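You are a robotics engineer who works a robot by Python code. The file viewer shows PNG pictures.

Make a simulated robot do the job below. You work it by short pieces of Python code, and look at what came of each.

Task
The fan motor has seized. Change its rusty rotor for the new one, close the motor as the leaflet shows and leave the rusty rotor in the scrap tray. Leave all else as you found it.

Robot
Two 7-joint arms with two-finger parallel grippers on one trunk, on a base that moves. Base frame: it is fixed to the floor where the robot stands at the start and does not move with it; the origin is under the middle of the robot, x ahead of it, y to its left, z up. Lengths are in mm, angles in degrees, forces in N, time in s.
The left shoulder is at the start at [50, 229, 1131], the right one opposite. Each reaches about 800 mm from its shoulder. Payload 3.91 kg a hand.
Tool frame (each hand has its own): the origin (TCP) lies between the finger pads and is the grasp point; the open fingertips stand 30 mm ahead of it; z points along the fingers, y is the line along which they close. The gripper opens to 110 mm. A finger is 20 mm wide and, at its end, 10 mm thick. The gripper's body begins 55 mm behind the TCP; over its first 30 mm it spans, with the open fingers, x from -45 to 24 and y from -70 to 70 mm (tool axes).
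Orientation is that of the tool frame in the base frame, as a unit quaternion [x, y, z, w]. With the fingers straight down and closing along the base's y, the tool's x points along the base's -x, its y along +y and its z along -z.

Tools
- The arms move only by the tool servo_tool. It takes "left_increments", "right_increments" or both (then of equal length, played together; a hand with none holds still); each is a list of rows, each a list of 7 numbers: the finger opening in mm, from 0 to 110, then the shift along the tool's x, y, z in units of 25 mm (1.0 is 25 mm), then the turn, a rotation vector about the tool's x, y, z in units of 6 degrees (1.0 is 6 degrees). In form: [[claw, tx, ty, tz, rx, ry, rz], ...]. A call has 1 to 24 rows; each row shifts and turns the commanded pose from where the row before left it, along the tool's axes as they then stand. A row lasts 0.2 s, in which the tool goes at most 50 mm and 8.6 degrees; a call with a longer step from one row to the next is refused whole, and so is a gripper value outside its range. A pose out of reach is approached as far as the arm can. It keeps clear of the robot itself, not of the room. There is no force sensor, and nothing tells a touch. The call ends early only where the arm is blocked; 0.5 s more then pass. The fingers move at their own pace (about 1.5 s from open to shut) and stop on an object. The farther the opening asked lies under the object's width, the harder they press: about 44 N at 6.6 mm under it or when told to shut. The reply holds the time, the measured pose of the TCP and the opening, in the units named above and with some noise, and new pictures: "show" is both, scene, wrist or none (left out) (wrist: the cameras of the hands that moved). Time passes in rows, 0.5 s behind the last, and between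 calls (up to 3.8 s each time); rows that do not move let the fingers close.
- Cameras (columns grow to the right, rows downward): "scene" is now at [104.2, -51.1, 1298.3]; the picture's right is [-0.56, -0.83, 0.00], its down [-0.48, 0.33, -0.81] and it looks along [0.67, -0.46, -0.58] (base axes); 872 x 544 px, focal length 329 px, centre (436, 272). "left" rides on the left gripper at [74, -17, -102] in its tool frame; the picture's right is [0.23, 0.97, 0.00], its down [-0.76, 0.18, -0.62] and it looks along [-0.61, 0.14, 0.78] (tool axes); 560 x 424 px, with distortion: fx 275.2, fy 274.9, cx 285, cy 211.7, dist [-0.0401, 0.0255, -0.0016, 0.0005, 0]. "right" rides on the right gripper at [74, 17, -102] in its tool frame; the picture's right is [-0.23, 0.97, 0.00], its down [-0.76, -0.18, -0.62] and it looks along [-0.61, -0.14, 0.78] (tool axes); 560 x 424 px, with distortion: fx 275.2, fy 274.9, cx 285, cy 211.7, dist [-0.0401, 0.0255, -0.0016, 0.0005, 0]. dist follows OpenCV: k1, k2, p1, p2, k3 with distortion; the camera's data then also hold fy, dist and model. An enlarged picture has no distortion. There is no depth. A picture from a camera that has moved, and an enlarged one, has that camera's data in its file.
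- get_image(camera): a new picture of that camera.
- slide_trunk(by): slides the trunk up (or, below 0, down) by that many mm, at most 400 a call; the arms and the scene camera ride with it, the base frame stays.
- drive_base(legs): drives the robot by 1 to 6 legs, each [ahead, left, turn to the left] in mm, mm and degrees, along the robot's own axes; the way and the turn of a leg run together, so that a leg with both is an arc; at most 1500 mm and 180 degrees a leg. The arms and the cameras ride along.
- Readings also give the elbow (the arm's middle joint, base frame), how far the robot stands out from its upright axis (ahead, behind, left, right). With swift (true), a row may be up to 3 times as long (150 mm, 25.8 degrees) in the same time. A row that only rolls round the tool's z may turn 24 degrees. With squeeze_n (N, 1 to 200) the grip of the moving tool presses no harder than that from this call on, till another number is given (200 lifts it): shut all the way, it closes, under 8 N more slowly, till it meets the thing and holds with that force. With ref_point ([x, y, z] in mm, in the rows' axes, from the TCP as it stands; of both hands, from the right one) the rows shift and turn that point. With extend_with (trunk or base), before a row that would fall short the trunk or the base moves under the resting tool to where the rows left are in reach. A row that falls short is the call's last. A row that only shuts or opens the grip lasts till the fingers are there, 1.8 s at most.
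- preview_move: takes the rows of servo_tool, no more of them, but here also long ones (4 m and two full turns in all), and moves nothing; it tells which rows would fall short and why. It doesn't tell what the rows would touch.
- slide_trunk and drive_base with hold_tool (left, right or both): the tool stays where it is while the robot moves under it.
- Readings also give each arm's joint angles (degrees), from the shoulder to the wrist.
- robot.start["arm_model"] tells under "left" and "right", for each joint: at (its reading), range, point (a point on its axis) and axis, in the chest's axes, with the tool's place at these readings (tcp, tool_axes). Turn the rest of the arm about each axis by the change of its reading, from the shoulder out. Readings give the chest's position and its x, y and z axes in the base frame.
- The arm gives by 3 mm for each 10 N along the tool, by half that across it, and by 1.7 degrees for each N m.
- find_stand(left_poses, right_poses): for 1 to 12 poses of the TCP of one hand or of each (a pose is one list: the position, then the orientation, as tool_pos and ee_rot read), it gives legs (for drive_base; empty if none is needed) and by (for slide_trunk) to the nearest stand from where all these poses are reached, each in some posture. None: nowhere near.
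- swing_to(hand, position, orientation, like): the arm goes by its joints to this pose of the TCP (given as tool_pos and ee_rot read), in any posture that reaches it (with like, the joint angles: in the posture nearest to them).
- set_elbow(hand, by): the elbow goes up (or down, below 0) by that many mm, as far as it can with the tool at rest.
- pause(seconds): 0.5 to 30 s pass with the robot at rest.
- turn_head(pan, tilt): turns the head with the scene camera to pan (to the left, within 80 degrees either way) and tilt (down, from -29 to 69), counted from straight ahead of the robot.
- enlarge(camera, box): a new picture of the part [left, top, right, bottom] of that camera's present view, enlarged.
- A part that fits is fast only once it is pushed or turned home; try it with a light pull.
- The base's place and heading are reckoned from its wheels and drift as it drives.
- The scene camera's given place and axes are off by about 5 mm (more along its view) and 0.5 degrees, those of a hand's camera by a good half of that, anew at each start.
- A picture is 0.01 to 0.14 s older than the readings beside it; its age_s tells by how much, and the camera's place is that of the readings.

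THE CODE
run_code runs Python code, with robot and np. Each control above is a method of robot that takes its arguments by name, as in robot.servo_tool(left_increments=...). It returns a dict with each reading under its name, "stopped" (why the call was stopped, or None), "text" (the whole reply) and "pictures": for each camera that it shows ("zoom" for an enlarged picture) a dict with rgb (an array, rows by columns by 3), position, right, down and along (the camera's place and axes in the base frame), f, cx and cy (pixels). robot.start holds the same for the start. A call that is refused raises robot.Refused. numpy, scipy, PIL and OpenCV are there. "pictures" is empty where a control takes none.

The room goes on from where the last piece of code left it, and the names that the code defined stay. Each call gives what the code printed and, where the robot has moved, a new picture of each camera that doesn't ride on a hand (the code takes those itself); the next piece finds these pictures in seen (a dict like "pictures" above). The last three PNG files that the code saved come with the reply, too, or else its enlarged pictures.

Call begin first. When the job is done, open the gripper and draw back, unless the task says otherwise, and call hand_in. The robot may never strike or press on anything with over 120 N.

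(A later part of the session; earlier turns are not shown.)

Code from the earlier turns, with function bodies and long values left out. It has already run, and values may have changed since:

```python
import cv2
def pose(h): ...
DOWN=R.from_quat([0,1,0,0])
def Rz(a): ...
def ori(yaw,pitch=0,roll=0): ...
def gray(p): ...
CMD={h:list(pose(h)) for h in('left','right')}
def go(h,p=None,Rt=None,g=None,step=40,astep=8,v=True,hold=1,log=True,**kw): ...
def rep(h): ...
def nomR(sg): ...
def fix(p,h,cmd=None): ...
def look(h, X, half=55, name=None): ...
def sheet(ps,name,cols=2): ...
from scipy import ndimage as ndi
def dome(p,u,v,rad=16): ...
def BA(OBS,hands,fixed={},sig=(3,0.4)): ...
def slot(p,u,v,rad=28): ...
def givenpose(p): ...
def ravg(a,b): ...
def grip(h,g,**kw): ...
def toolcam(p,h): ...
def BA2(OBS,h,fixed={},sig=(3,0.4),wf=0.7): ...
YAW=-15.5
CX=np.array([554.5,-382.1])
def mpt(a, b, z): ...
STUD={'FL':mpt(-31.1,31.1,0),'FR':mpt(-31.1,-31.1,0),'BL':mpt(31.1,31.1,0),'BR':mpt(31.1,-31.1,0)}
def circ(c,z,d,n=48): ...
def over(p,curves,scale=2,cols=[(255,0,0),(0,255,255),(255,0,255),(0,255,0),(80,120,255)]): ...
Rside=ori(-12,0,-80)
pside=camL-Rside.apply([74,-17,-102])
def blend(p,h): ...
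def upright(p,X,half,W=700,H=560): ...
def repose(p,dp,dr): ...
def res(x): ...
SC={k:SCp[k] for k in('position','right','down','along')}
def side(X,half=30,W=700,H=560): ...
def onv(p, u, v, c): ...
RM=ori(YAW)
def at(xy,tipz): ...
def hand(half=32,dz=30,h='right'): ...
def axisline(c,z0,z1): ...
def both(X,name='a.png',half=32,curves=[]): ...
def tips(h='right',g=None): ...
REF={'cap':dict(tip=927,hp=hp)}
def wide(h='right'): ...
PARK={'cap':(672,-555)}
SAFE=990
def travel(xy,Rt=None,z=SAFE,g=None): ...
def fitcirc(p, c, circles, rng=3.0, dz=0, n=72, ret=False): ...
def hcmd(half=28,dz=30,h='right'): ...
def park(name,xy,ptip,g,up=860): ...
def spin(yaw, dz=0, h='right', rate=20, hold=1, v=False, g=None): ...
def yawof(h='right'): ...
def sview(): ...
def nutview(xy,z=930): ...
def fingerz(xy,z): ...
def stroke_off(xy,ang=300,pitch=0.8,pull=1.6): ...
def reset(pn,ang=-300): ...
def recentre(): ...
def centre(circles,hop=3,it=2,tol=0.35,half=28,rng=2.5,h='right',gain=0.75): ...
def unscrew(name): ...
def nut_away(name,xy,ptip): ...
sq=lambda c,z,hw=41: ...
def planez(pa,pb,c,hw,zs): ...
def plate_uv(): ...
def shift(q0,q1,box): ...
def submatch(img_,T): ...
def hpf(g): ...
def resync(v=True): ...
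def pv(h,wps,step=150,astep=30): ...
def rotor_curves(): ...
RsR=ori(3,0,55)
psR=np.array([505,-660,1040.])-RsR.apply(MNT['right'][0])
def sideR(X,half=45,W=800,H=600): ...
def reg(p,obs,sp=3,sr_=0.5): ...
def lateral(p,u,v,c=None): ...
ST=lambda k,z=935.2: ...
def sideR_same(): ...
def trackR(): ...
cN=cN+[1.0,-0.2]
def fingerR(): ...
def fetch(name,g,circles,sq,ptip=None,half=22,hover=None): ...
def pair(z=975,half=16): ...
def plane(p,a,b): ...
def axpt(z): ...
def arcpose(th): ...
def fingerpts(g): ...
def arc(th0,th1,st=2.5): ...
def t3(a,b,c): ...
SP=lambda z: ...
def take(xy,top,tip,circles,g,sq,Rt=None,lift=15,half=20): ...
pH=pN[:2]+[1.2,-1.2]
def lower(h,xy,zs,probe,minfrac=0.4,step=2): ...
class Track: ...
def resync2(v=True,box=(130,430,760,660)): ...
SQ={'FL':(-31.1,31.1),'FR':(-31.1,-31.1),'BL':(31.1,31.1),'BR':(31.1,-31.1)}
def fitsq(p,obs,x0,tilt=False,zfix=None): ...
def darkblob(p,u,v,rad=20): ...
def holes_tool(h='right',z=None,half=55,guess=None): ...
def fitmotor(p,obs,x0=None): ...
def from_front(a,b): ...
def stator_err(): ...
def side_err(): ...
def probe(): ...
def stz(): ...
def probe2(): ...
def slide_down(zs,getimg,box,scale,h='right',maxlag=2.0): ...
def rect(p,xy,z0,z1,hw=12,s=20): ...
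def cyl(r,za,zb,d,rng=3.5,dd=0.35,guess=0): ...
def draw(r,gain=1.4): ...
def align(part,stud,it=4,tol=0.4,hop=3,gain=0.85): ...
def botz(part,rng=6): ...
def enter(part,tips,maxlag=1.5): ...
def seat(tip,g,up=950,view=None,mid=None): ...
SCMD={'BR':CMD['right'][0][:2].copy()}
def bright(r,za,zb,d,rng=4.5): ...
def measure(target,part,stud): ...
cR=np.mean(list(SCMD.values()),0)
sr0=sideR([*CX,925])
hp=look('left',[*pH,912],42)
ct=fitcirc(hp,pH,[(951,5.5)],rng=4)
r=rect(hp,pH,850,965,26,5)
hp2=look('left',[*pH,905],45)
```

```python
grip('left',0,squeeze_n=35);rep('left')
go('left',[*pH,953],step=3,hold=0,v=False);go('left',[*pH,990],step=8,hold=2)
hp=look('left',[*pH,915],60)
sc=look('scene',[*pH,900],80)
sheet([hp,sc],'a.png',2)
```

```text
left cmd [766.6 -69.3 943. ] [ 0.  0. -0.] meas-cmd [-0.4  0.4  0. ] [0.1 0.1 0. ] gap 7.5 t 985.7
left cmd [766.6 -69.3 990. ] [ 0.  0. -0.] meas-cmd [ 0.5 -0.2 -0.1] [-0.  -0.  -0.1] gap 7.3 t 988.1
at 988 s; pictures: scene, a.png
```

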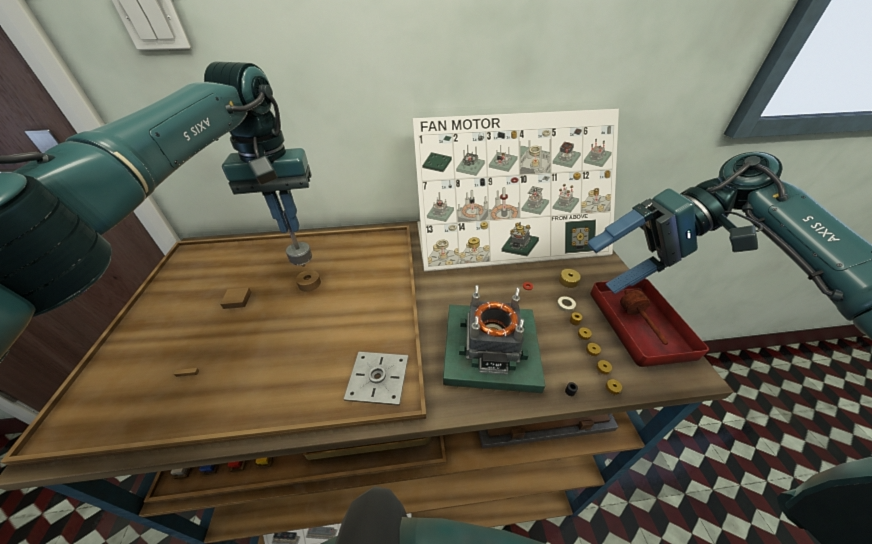

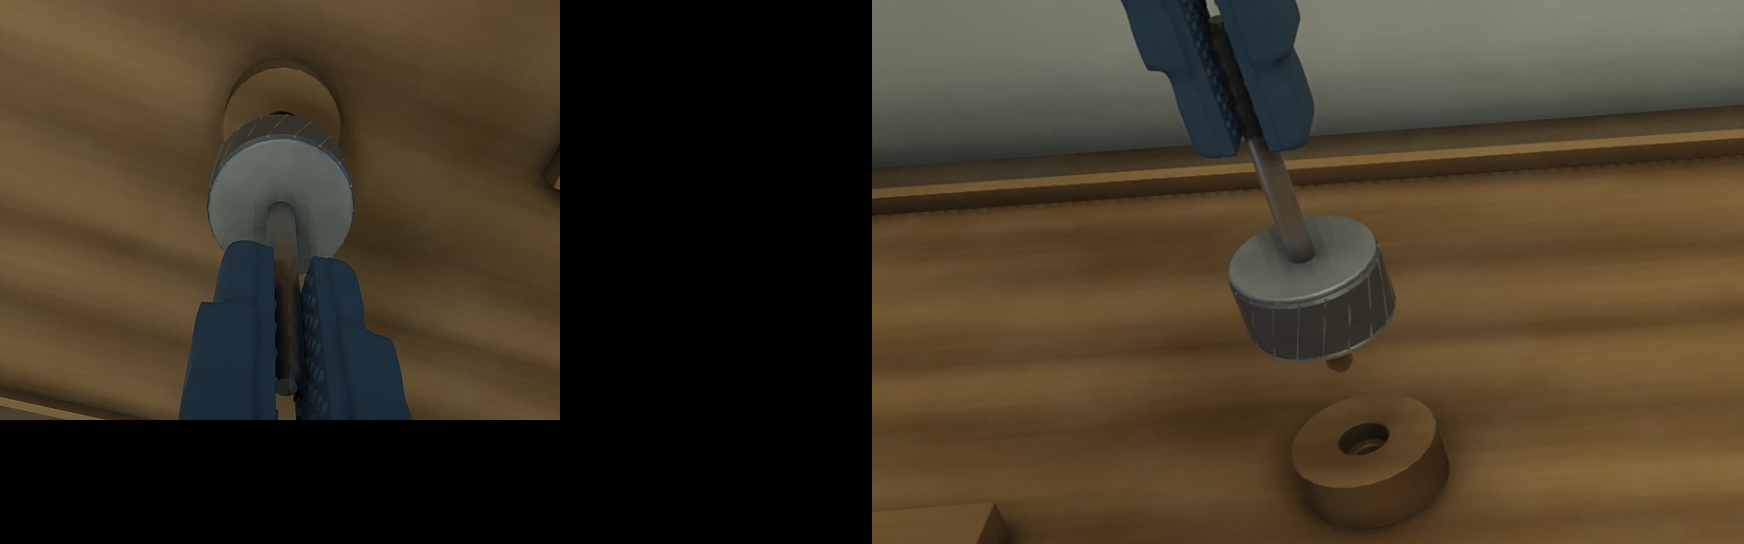

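```python
RL=ori(-10)
go('left',[*pH,1040],step=20,hold=0,v=False)
go('left',[680,-180,1065],step=30,hold=0,v=False)
cN=np.array([553.0,-381.8])
go('left',[*cN,1070],RL,step=30,hold=1,v=False)
go('left',[*cN,1035],RL,step=10,hold=2)
a=sideR([*CX,935],55);hp=look('left',[*cN,925],58)
sheet([a,over(hp,[circ(cN,1035-71,40.7)]+[circ(cN+Rz(YAW).apply([*SQ[k],0])[:2],917.3,11.4) for k in SQ],1.4)],'a.png',2)
```

```text
left cmd [ 553.  -381.8 1035. ] [  0.   0. -10.] meas-cmd [ 1.1 -0.5 -0.6] [ 0.1 -0.  -0.1] gap 7.3 t 993.8
at 994 s; pictures: scene, a.png
```

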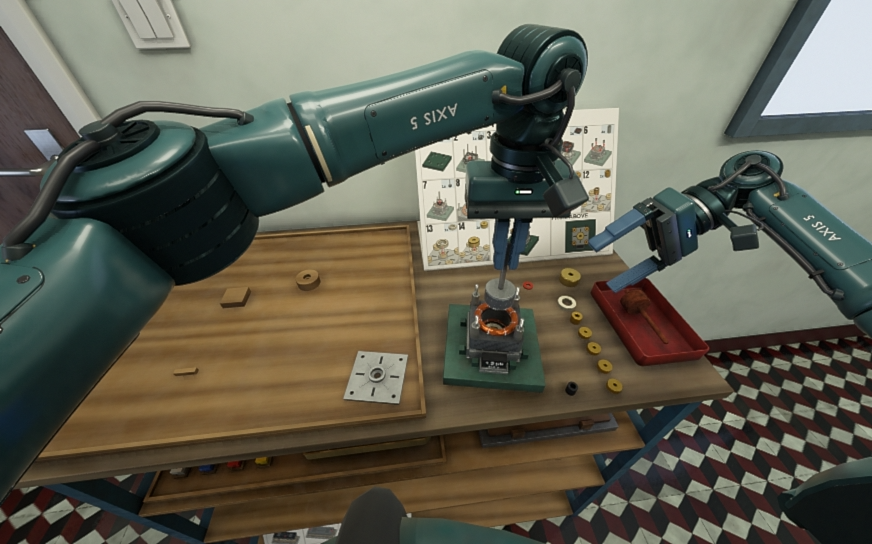

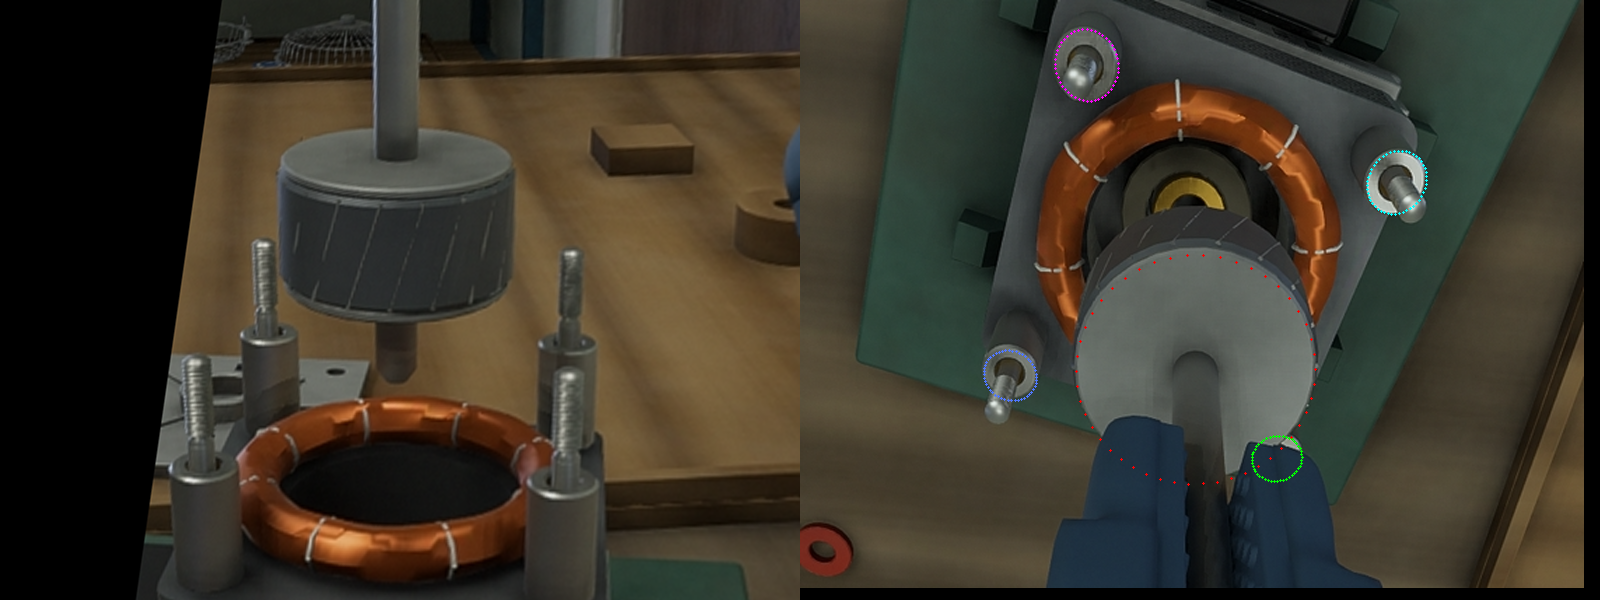

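```python
def rot_err():
    p=CMD['left'][0];xy=p[:2];zt=p[2]-71.5
    a=sideR([*CX,915],42);r1=rect(a,CX,880,950,42,8)
    a1=cyl(r1,zt-19,zt-5,42,rng=4,dd=0.6);sh=cyl(r1,zt+12,min(zt+20,949),8,rng=4) if zt+14<949 else np.nan
    # studs' threads
    st=[]
    for k in STUD:
        rr=rect(a,STUD[k][:2],918,940,8,12);st.append(bright(rr,925,933,4.9,rng=4))
    hp=look('left',[*xy,910],48);r2=rect(hp,xy,850,970,40,5)
    cr=fitcirc(hp,xy,[(zt+0.5,40.7)],rng=3)
    cs={k:fitcirc(hp,xy+Rz(YAW).apply([*SQ[k],0])[:2],[(917.3,11.4)],rng=2.5) for k in('FL','FR','BR')}
    a2=(cr-xy)@r2['n'];m=(cs['FL']+cs['BR'])/2;b2=(m-xy)@r2['n']
    cc=fitcirc(hp,xy,[(899.5,62.5)],rng=3)
    print('side rotor',round(a1,2),'shaft',round(sh,2),'studs',np.round(st,2),round(np.mean(st),2),'| hand rotor',round(a2,2),'spacers',round(b2,2),'coil',round((cc-xy)@r2['n'],2), 'n1',np.round(r1['n'],2),'n2',np.round(r2['n'],2))
    e=np.linalg.solve(np.stack([r1['n'],r2['n']]),[np.mean(st)-a1,b2-a2]);print('move',np.round(e,2))
    return e,[draw(r1),over(hp,[circ(cr,zt+.5,40.7),circ(cc,899.5,62.5)]+[circ(c,917.3,11.4) for c in cs.values()],1.4)]
go('left',[*cN,1002],RL,step=6,hold=2)
e,ims=rot_err();sheet(ims,'a.png')
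```

```text
left cmd [ 553.  -381.8 1002. ] [  0.   0. -10.] meas-cmd [ 1.9 -0.2 -0.1] [ 0.1 -0.  -0.1] gap 7.3 t 995.5
side rotor -0.2 shaft 0.2 studs [ 0.2  -3.45 -4.35 -0.25] -1.96 | hand rotor 0.13 spacers -0.3 coil 2.21 n1 [ 0.99 -0.17] n2 [ 0.09 -1.  ]
move [-1.74  0.27]
at 996 s; pictures: scene, a.png
```

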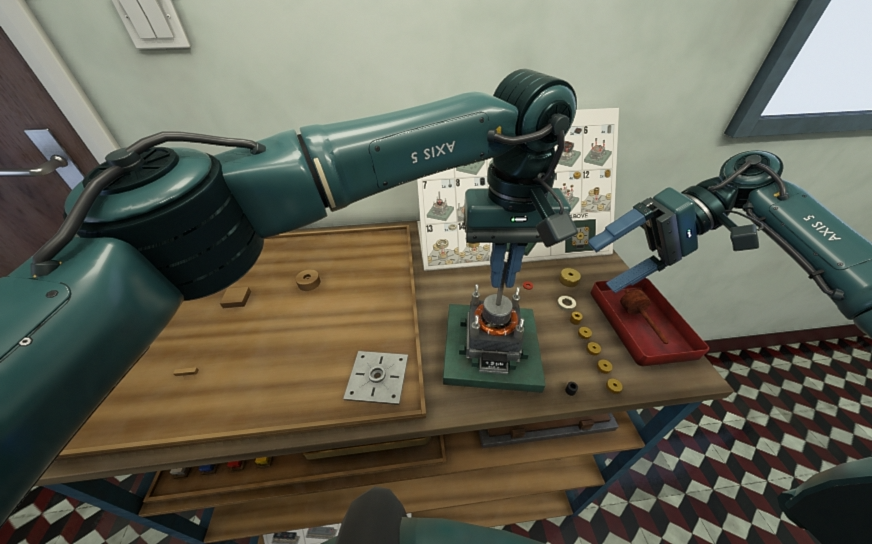

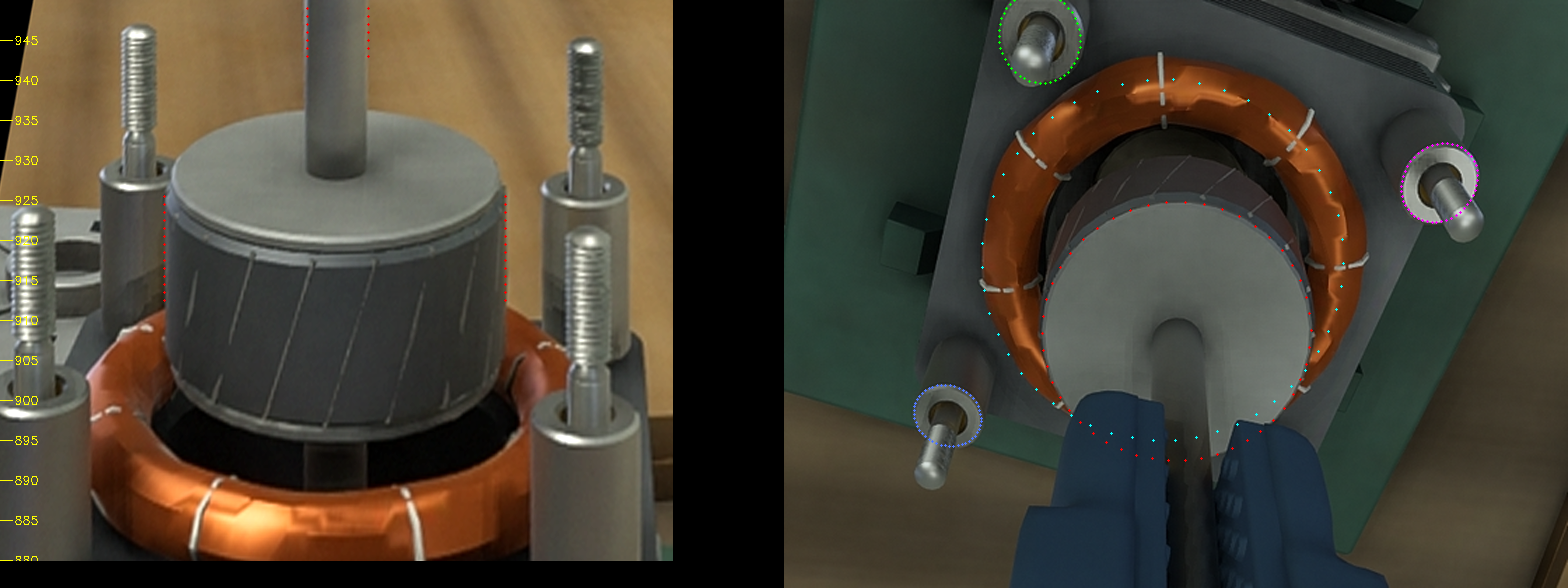

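```python
srb=look('right',[*CX,945],75)
def Lfing():
    z=CMD['left'][0][2]-30
    a=fix(look('right',[*CX,z-8],45),'right');return upright(a,[*CX,z-8],24,500,400)
t0=Lfing()
def ltip():
    a=Lfing();im=a['rgb'].astype(int);m=(im[...,2]>im[...,0]*1.35+3)
    m=cv2.morphologyEx(m.astype(np.uint8),cv2.MORPH_OPEN,np.ones((5,5)))>0
    lab,n=ndi.label(m);top=set(np.unique(lab[5]))-{0};m=np.isin(lab,list(top));cols=np.where(m.any(0))[0]
    low=np.array([np.where(m[:,c])[0].max() for c in cols]);v=np.percentile(low,80)
    return onv(a,250,v,CX)[2]-(CMD['left'][0][2]-30),a
l0,_=ltip();print('l0',l0);ims=[]
for z in [997,993,990,987,984]:
    go('left',[*cN,z],step=2,hold=1,v=False);l,a=ltip();e=pose('left')[0]-CMD['left'][0]
    print(z,'lag',round(l-l0,1),np.round(e,1));ims.append(a)
    if l-l0>2.0: break
sheet([sideR([*CX,915],42),look('left',[*cN,905],48),t0,ims[-1]],'a.png')
```

```text
l0 -4.407586352813041
997 lag 0.3 [ 1.5 -0.1  0.2]
993 lag -0.6 [ 2.3  1.1 -1.6]
990 lag -0.2 [0.7 0.5 0.4]
987 lag 0.1 [ 1.3  0.5 -0.8]
984 lag -0.9 [ 1.9  0.9 -0.1]
at 1000 s; pictures: scene, a.png
```

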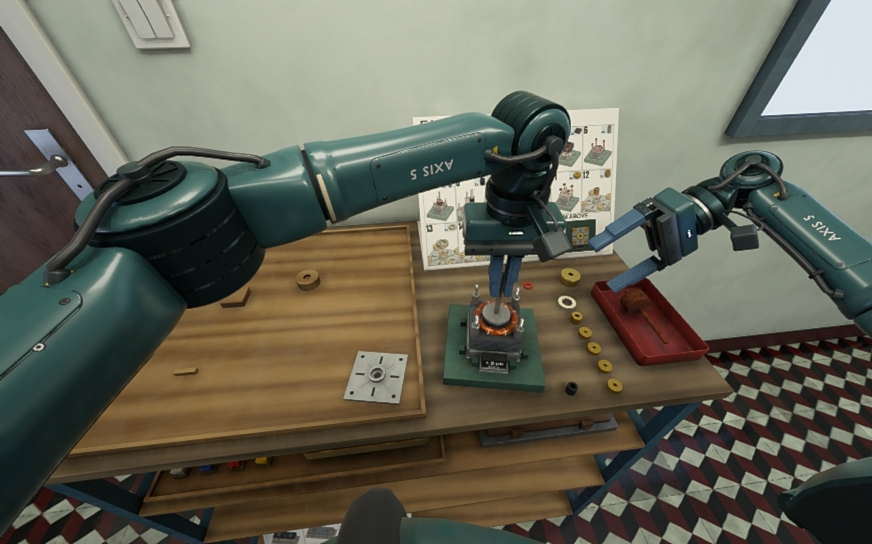

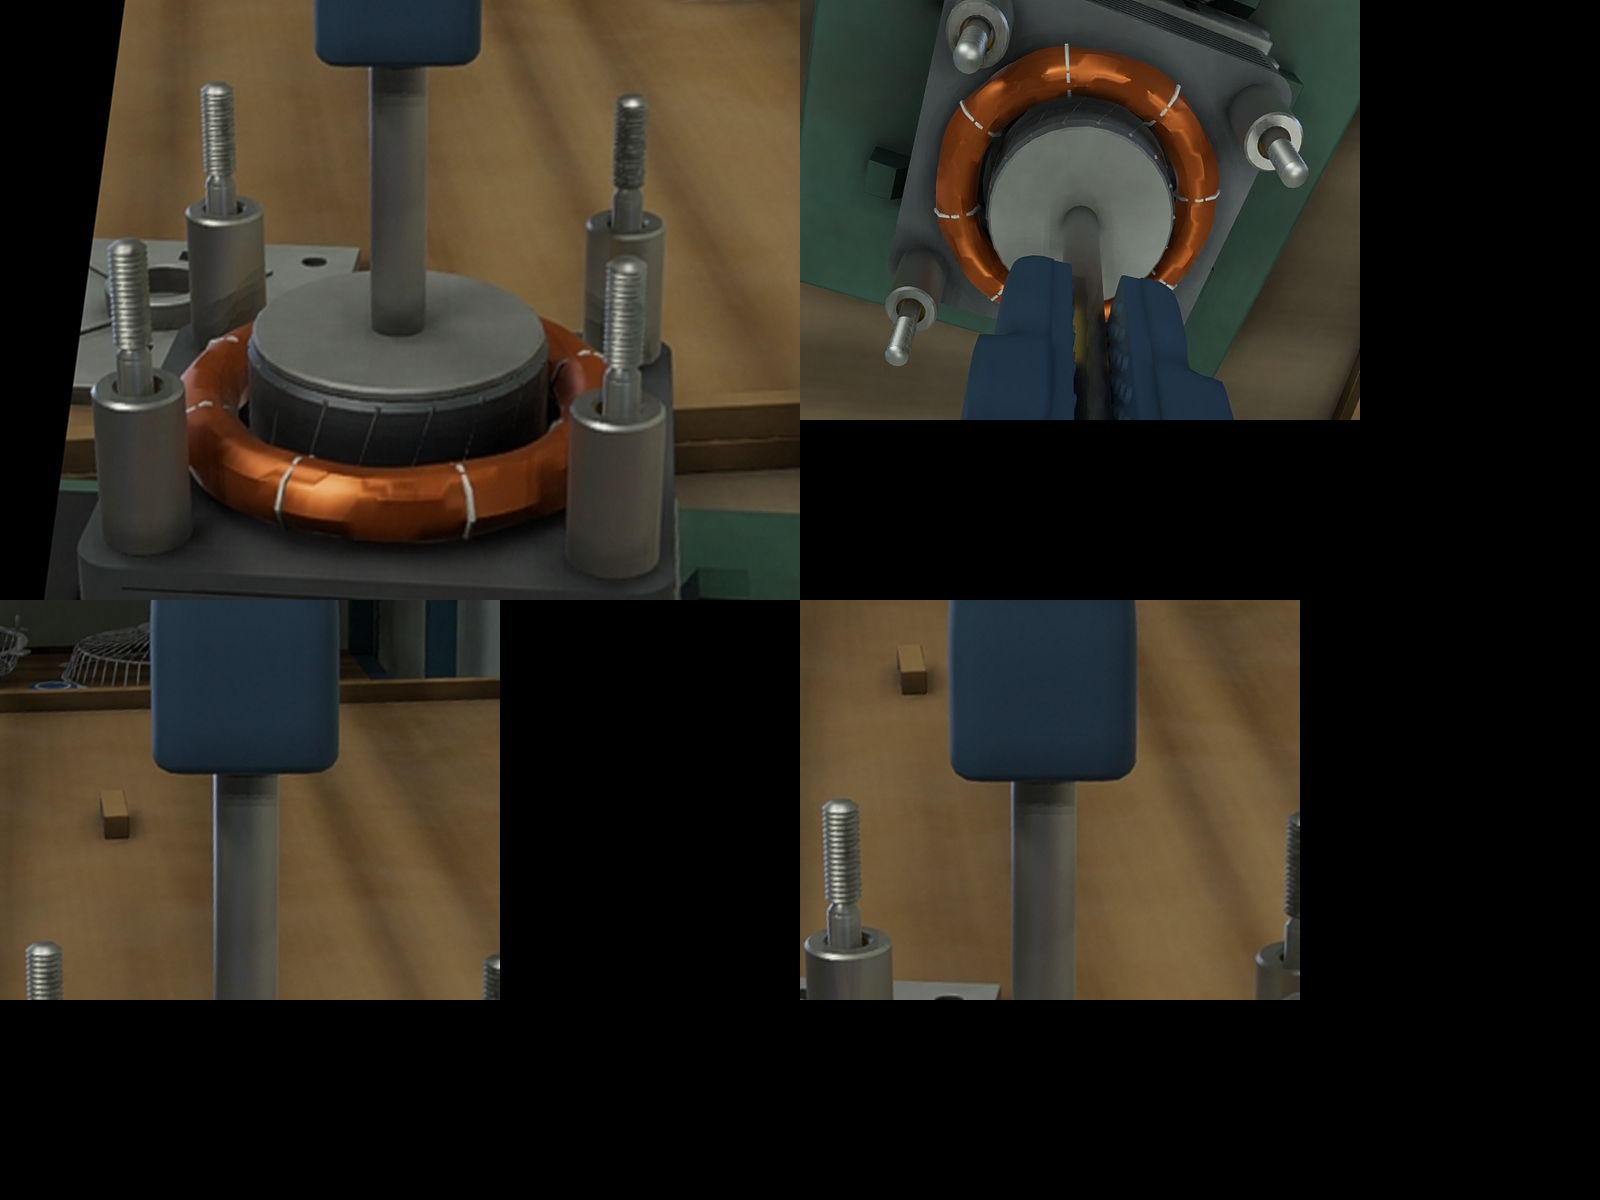

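```python
for z in [981,978,975,972,969,967,965.5,964.3]:
    go('left',[*cN,z],step=2,hold=1,v=False);l,a=ltip();e=pose('left')[0]-CMD['left'][0]
    print(z,'lag',round(l-l0,1),np.round(e,1));ims.append(a)
    if l-l0>1.0: break
sheet([sideR([*CX,915],42),look('left',[*cN,905],48)],'a.png')
```

```text
981 lag -0.2 [ 0.9 -0.8  0. ]
978 lag -0.7 [2.9 0.2 0. ]
975 lag -1.5 [ 1.5 -0.2 -0.4]
972 lag -0.9 [1.  1.6 0. ]
969 lag -1.0 [1.2 1.2 0. ]
967 lag -1.1 [0.8 0.  0.3]
965.5 lag -0.9 [ 1.6 -0.1  0.8]
964.3 lag -0.1 [ 1.5 -0.2  1.7]
at 1005 s; pictures: scene, a.png
```

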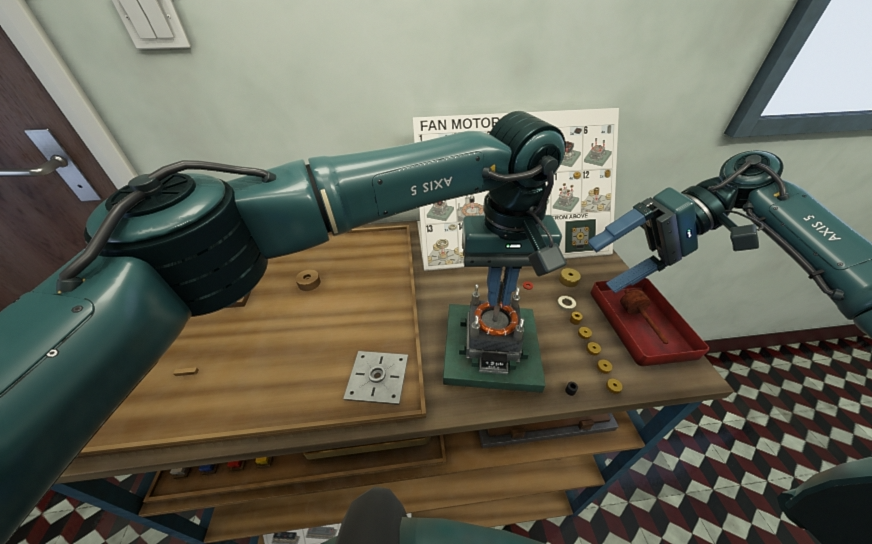

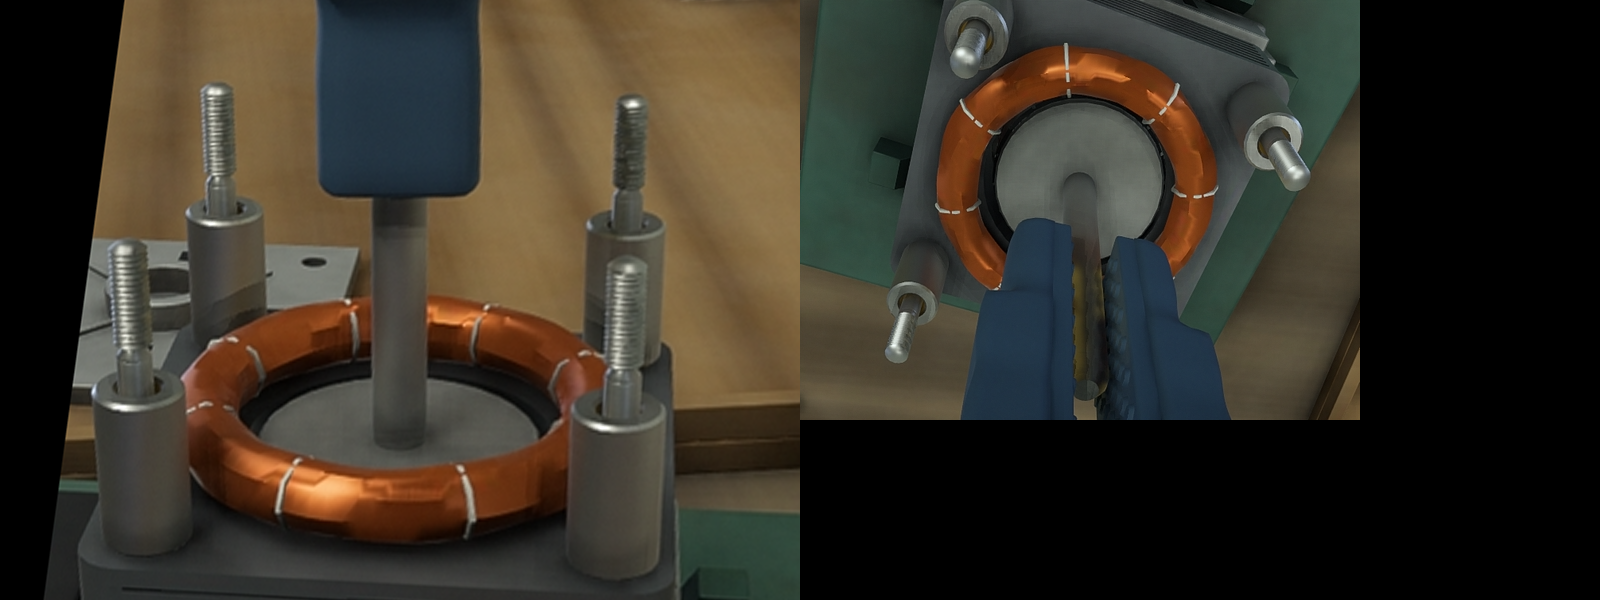

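```python
grip('left',24)
go('left',[*cN,980],step=5,hold=1,v=False)
a=sideR([*CX,925],50)
go('left',[*cN,1030],step=12,hold=1)
b=sideR([*CX,935],55)
sheet([a,b],'a.png')
```

```text
left cmd [ 553.  -381.8 1030. ] [  0.   0. -10.] meas-cmd [0.1 0.3 0.7] [ 0.1 -0.   0. ] gap 24.3 t 1008.1
at 1008 s; pictures: scene, a.png
```

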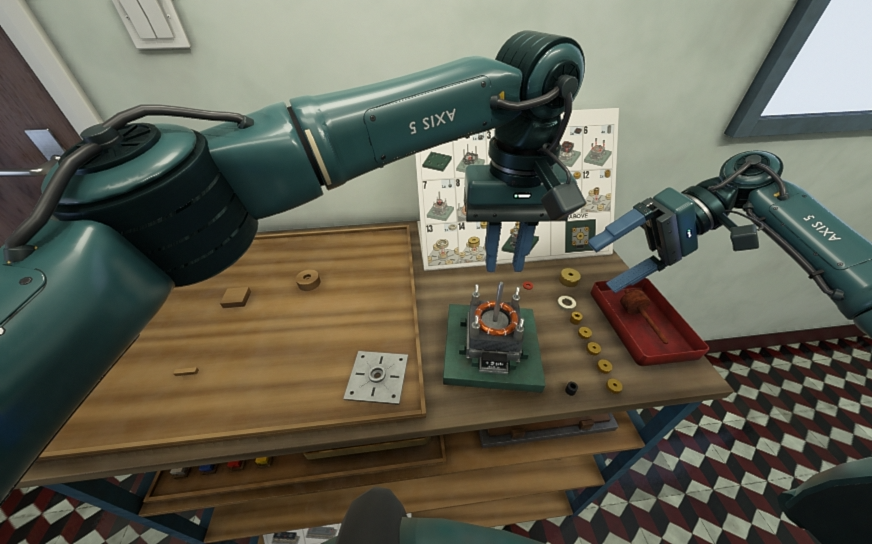

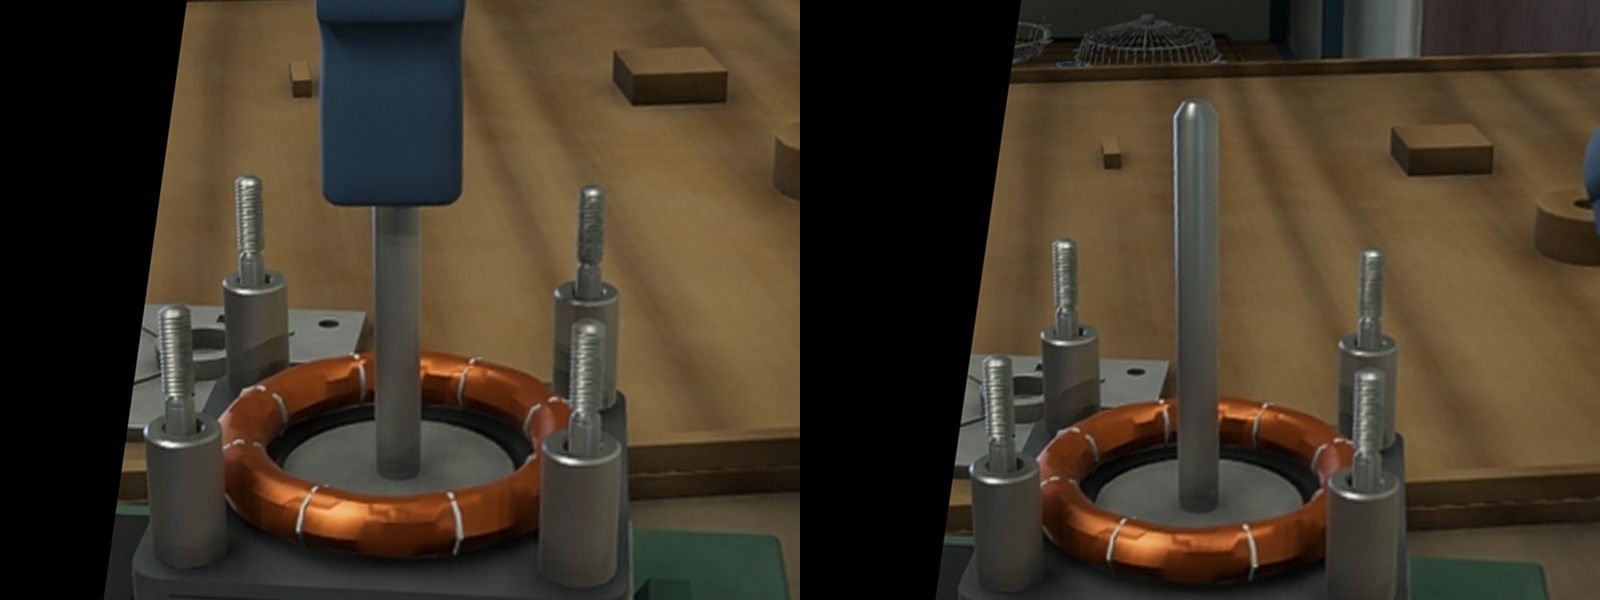

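```python
go('left',[*cN,1070],step=30,hold=0,v=False)
go('left',[560,-150,1080],ori(-5),step=40,hold=0,v=False,g=110)
go('left',[520,0,1080],ori(-5,0,-20),v=False,hold=0)
go('left',pside+[-20,30,90],Rside,v=False,hold=0)
go('left',pside,Rside,step=20,hold=3)
go('right',psR+[0,0,50],RsR,v=False,hold=0)
go('right',[560,-560,1060],ori(-10,0,20),g=26,v=False,hold=0)
go('right',at([520,-500],SAFE),RM,hold=1)
a=sview();x,y,s=submatch(hpf(gray(a)),hpf(gray(REF['open_side']))[385:530,75:560]);print(x-75,y-385,s)
if s>0.6: resync()
a=sview();o=REF['open_tip'];print(o['rgb'].shape,o['f'],o['position'],SC['position'])
X=onv(o,o['cx'],o['cy'],CX);half=o['cy']/o['f']*np.linalg.norm(X-o['position']);print(X,half)
b=side(X,half,o['rgb'].shape[1],o['rgb'].shape[0])
sheet([a,REF['open_side'],b,o],'a.png')
```

```text
left cmd [ 587.1 -190.8  933.5] [-80.   0. -12.] meas-cmd [-0.2 -0.7 -1.3] [ 0.2 -0.   0. ] gap 109.5 t 1015.6
right cmd [ 520. -500. 1020.] [  0.    0.  -15.5] meas-cmd [ 1.9  1.  -0.1] [ 0.1 -0.4 -0. ] gap 68.0 t 1019.4
-7.57607626914978 -3.661155551671982 0.8119875192642212
resync [-1.31 -0.61] 0.81
resync [0.05 0.02] 0.83
(560, 760, 3) 4675.997661803789 [538.2997051  -81.97427863 969.72984649] [538.056022   -78.88500154 968.250429  ]
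[ 554.5 -382.1  965. ] 17.999999999999993
at 1020 s; pictures: scene, a.png
```

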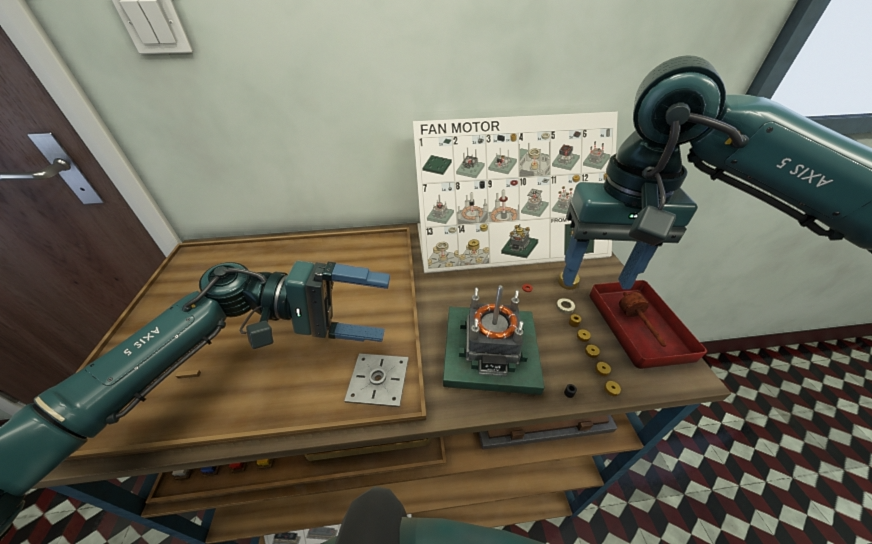

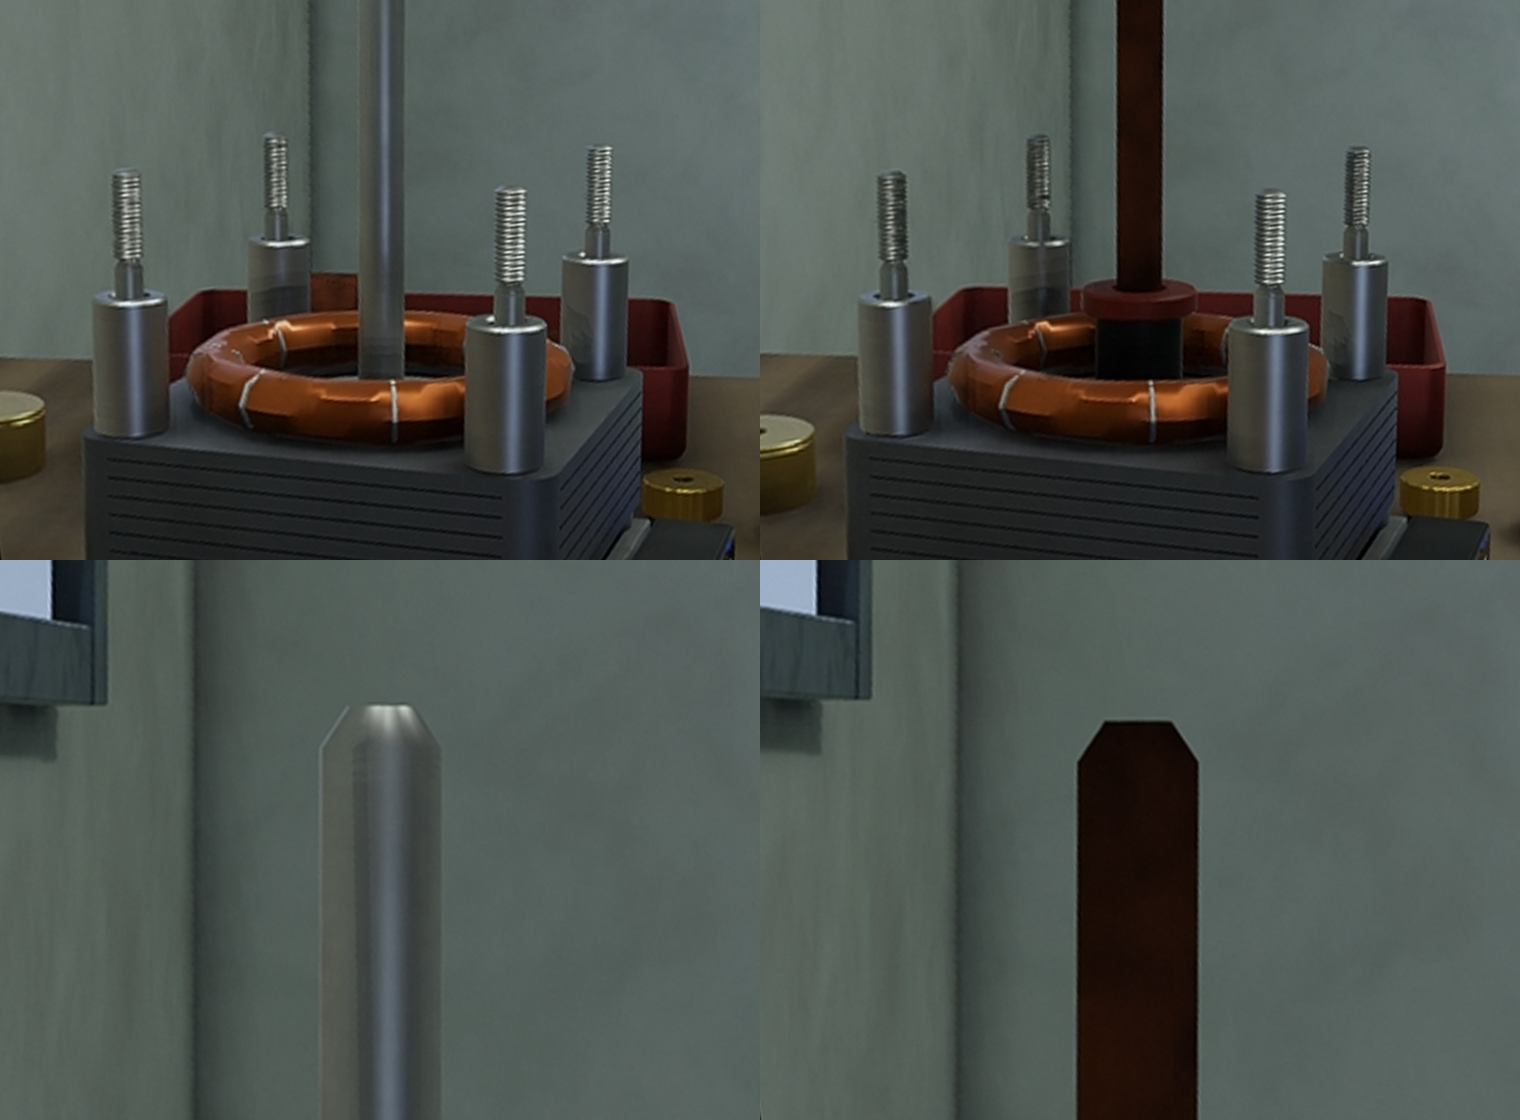

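```python
def studtips(a):
    g=hpf(gray(a));g0=hpf(gray(REF['open_side']));out=[]
    for u,v in[(131,172),(279,135),(510,189),(597,147)]:
        x,y,s=submatch(g[v-30:v+130,u-40:u+40],g0[v-12:v+105,u-22:u+22]);out.append((x-18,y-18,s))
    return np.round(out,2)
def resync3():
    for it in range(2):
        a=sview();t=studtips(a);k=(t[3,0]-t[0,0])/466
        d=t[:,:2].mean(0)*48/280
        SC['position']=SC['position']+k*300*a['along']-d[0]*a['right']-d[1]*a['down']
        print('k',round(k,4),'d',np.round(d,2),t[:,2])
resync3();print(SC['position'])
b=side(X,half,760,560);a=sview()
SL=[(836.8,14.6),(836.8,9.6)]
ims=take(np.array(PARK['sleeve']),836.8,829.6,SL,26,12,lift=20,half=16)
sheet([b,o,ims[0],ims[1]],'a.png')
```

```text
k 0.0123 d [-0.17 -0.34] [0.55 0.6  0.89 0.69]
k 0.0001 d [-0.01  0.16] [0.57 0.61 0.91 0.69]
[538.06891511 -82.5172825  967.43243981]
  off [-1.38 -0.84] sc 7.0;  off [0.24 0.  ] sc 7.3;
  off [0.2  0.26] sc 6.9;
right cmd [ 454.5 -477.7  859.6] [  0.    0.  -15.5] meas-cmd [0.1 2.3 2.6] [ 0.  0. -0.] gap 14.0 t 1030.0
at 1032 s; pictures: scene, a.png
```

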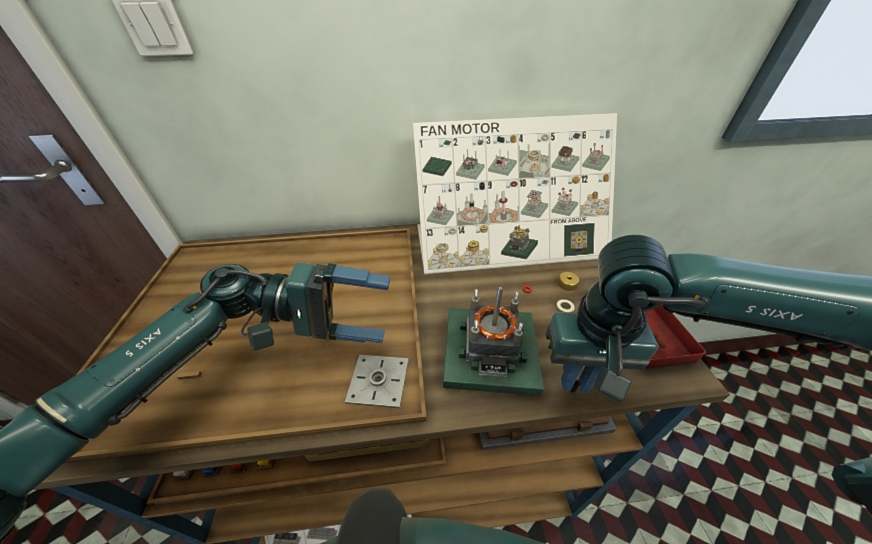

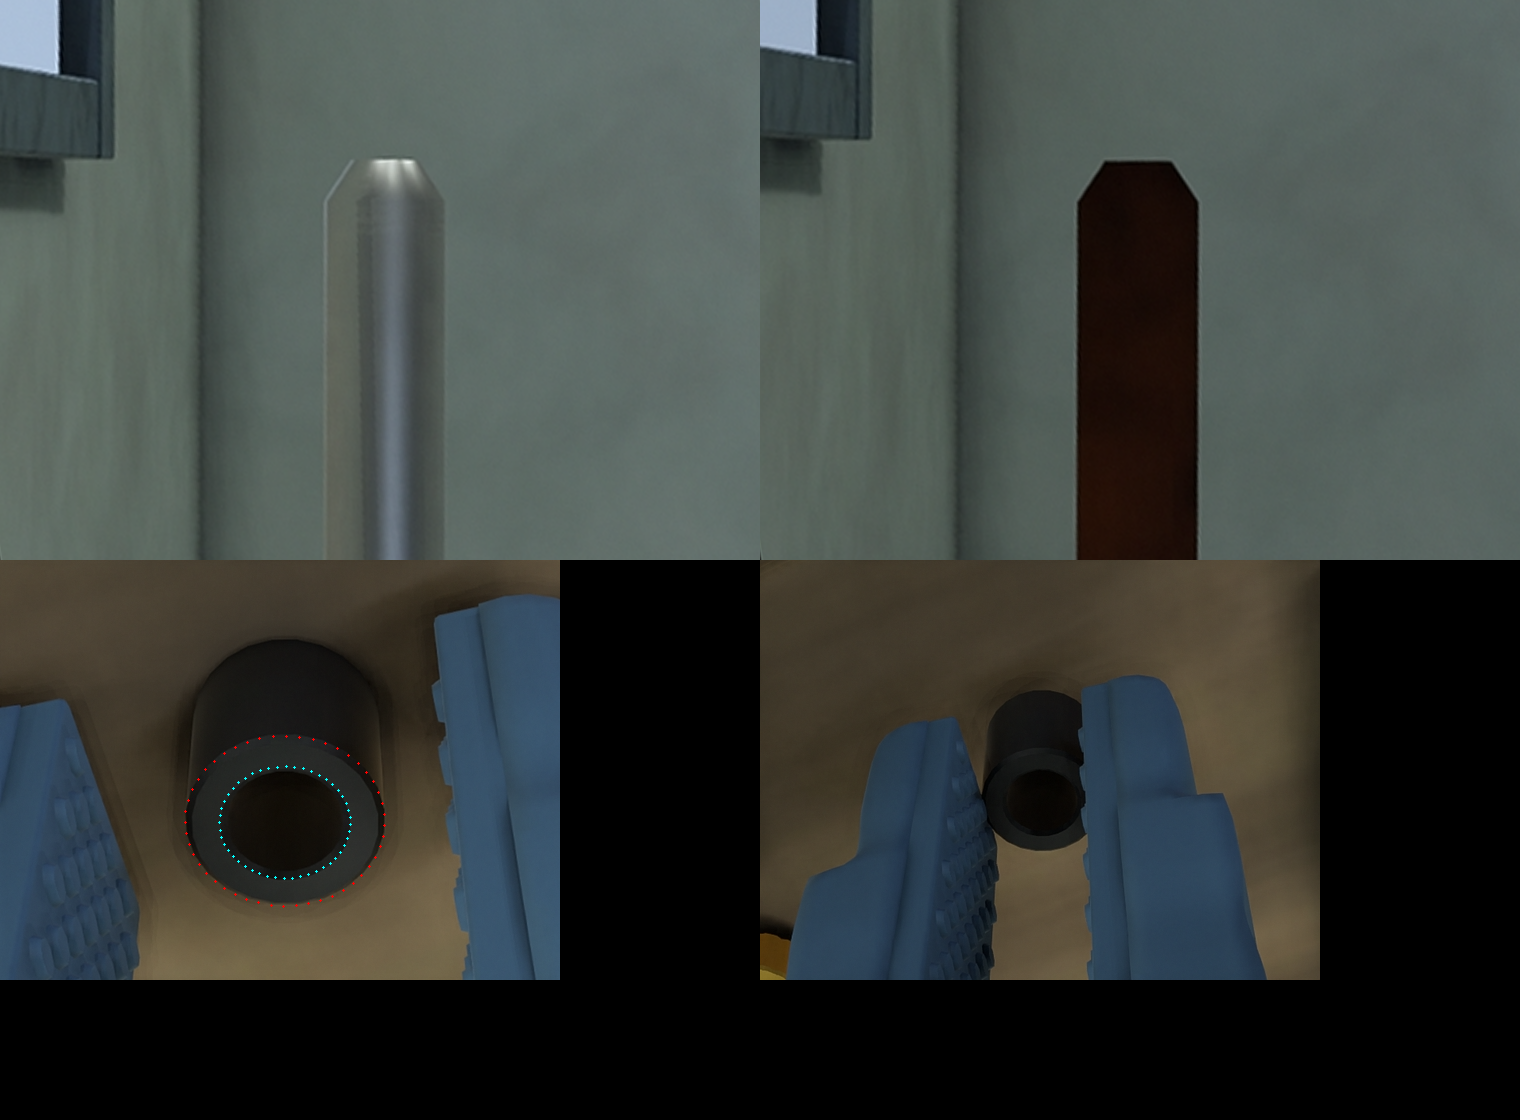

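```python
travel(cR,z=998)
go('right',at(cR,987),step=4,hold=2)
P_SL=dict(bot=10.3,d=14.9,band=(1.5,8),circ=[(6.8,14.6),(6.8,9.6)],rin=4.5)
S_SH=dict(tip=972.6,d=7.8,band=(4,14),hd=7.9,hband=(16,30),bright=False,lookz=0,half=28)
e,ims=measure(None,P_SL,S_SH)
sheet(ims,'a.png')
```

```text
right cmd [ 550.6 -382.5 1017. ] [  0.    0.  -15.5] meas-cmd [0.2 2.7 1.9] [ 0.  0. -0.] gap 13.9 t 1035.6
  side -3.4 -3.25 hand -0.49 -0.15 -> move [-0.14 -0.31]
at 1036 s; pictures: scene, a.png
```

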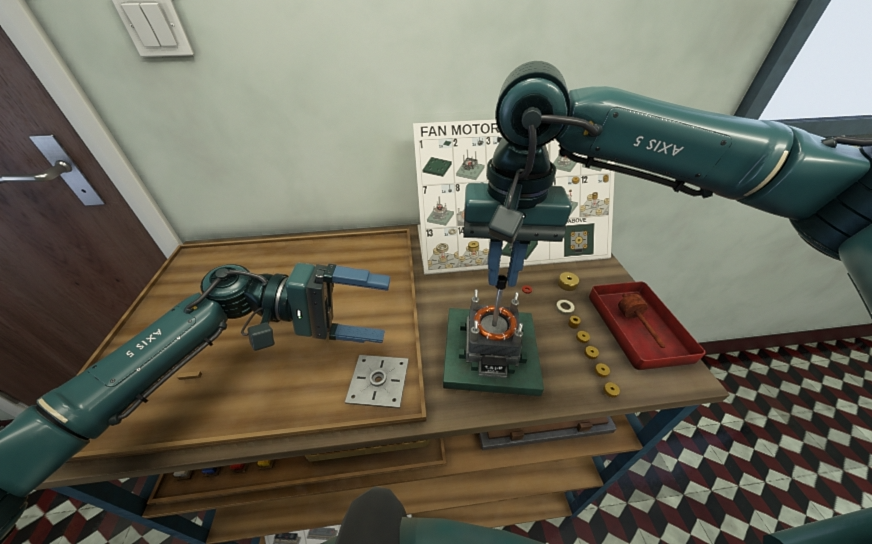

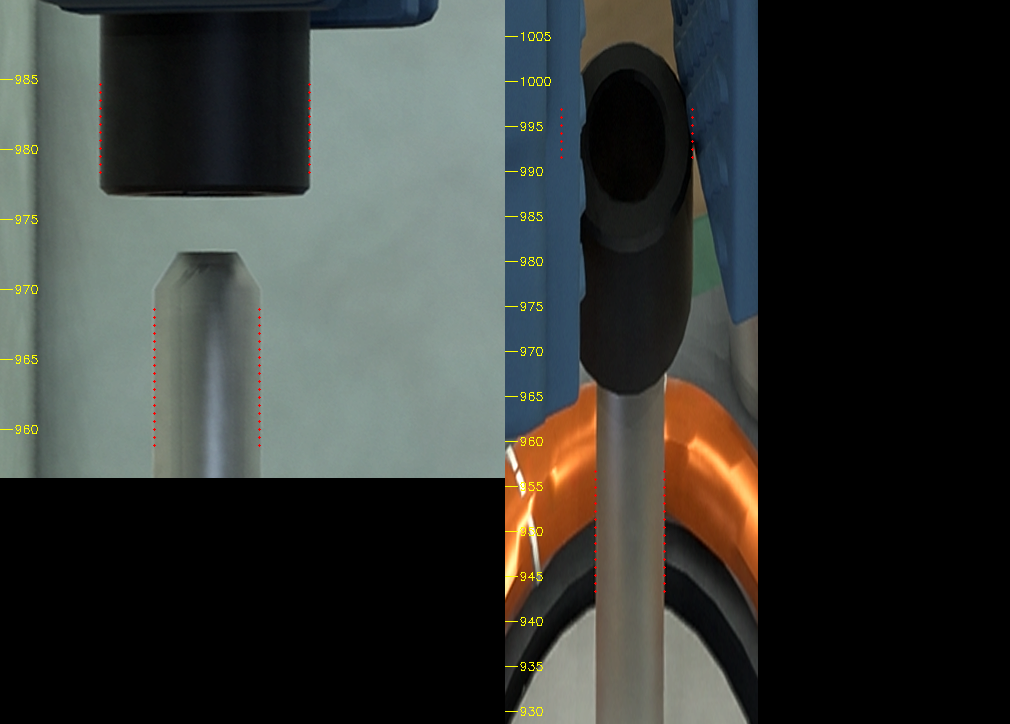

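```python
ok,ims=enter(P_SL,[982,979,976,971])
print(ok)
if ok:
    go('right',at(CMD['right'][0],935),step=5,hold=1,v=True)
    ims=seat(905.5,19)
    sheet(ims,'b.png',2)
else: sheet(ims,'a.png',4)
```

```text
tip 982 lag 0.2 [1.4 3.2 2.4]
  tip 979 lag 0.4 [0.1 1.3 2.3]
  tip 976 lag 0.7 [1.5 1.5 2.1]
  tip 971 lag -0.7 [0.4 2.1 1.1]
True
right cmd [ 550.6 -382.5  965. ] [  0.    0.  -15.5] meas-cmd [1.2 1.  1. ] [ 0.  0. -0.] gap 14.0 t 1040.9
right cmd [ 550.6 -382.5  935.5] [  0.    0.  -15.5] meas-cmd [1.2 2.2 1.6] [ 0.  0. -0.] gap 14.0 t 1043.8
at 1045 s; pictures: scene, b.png
```

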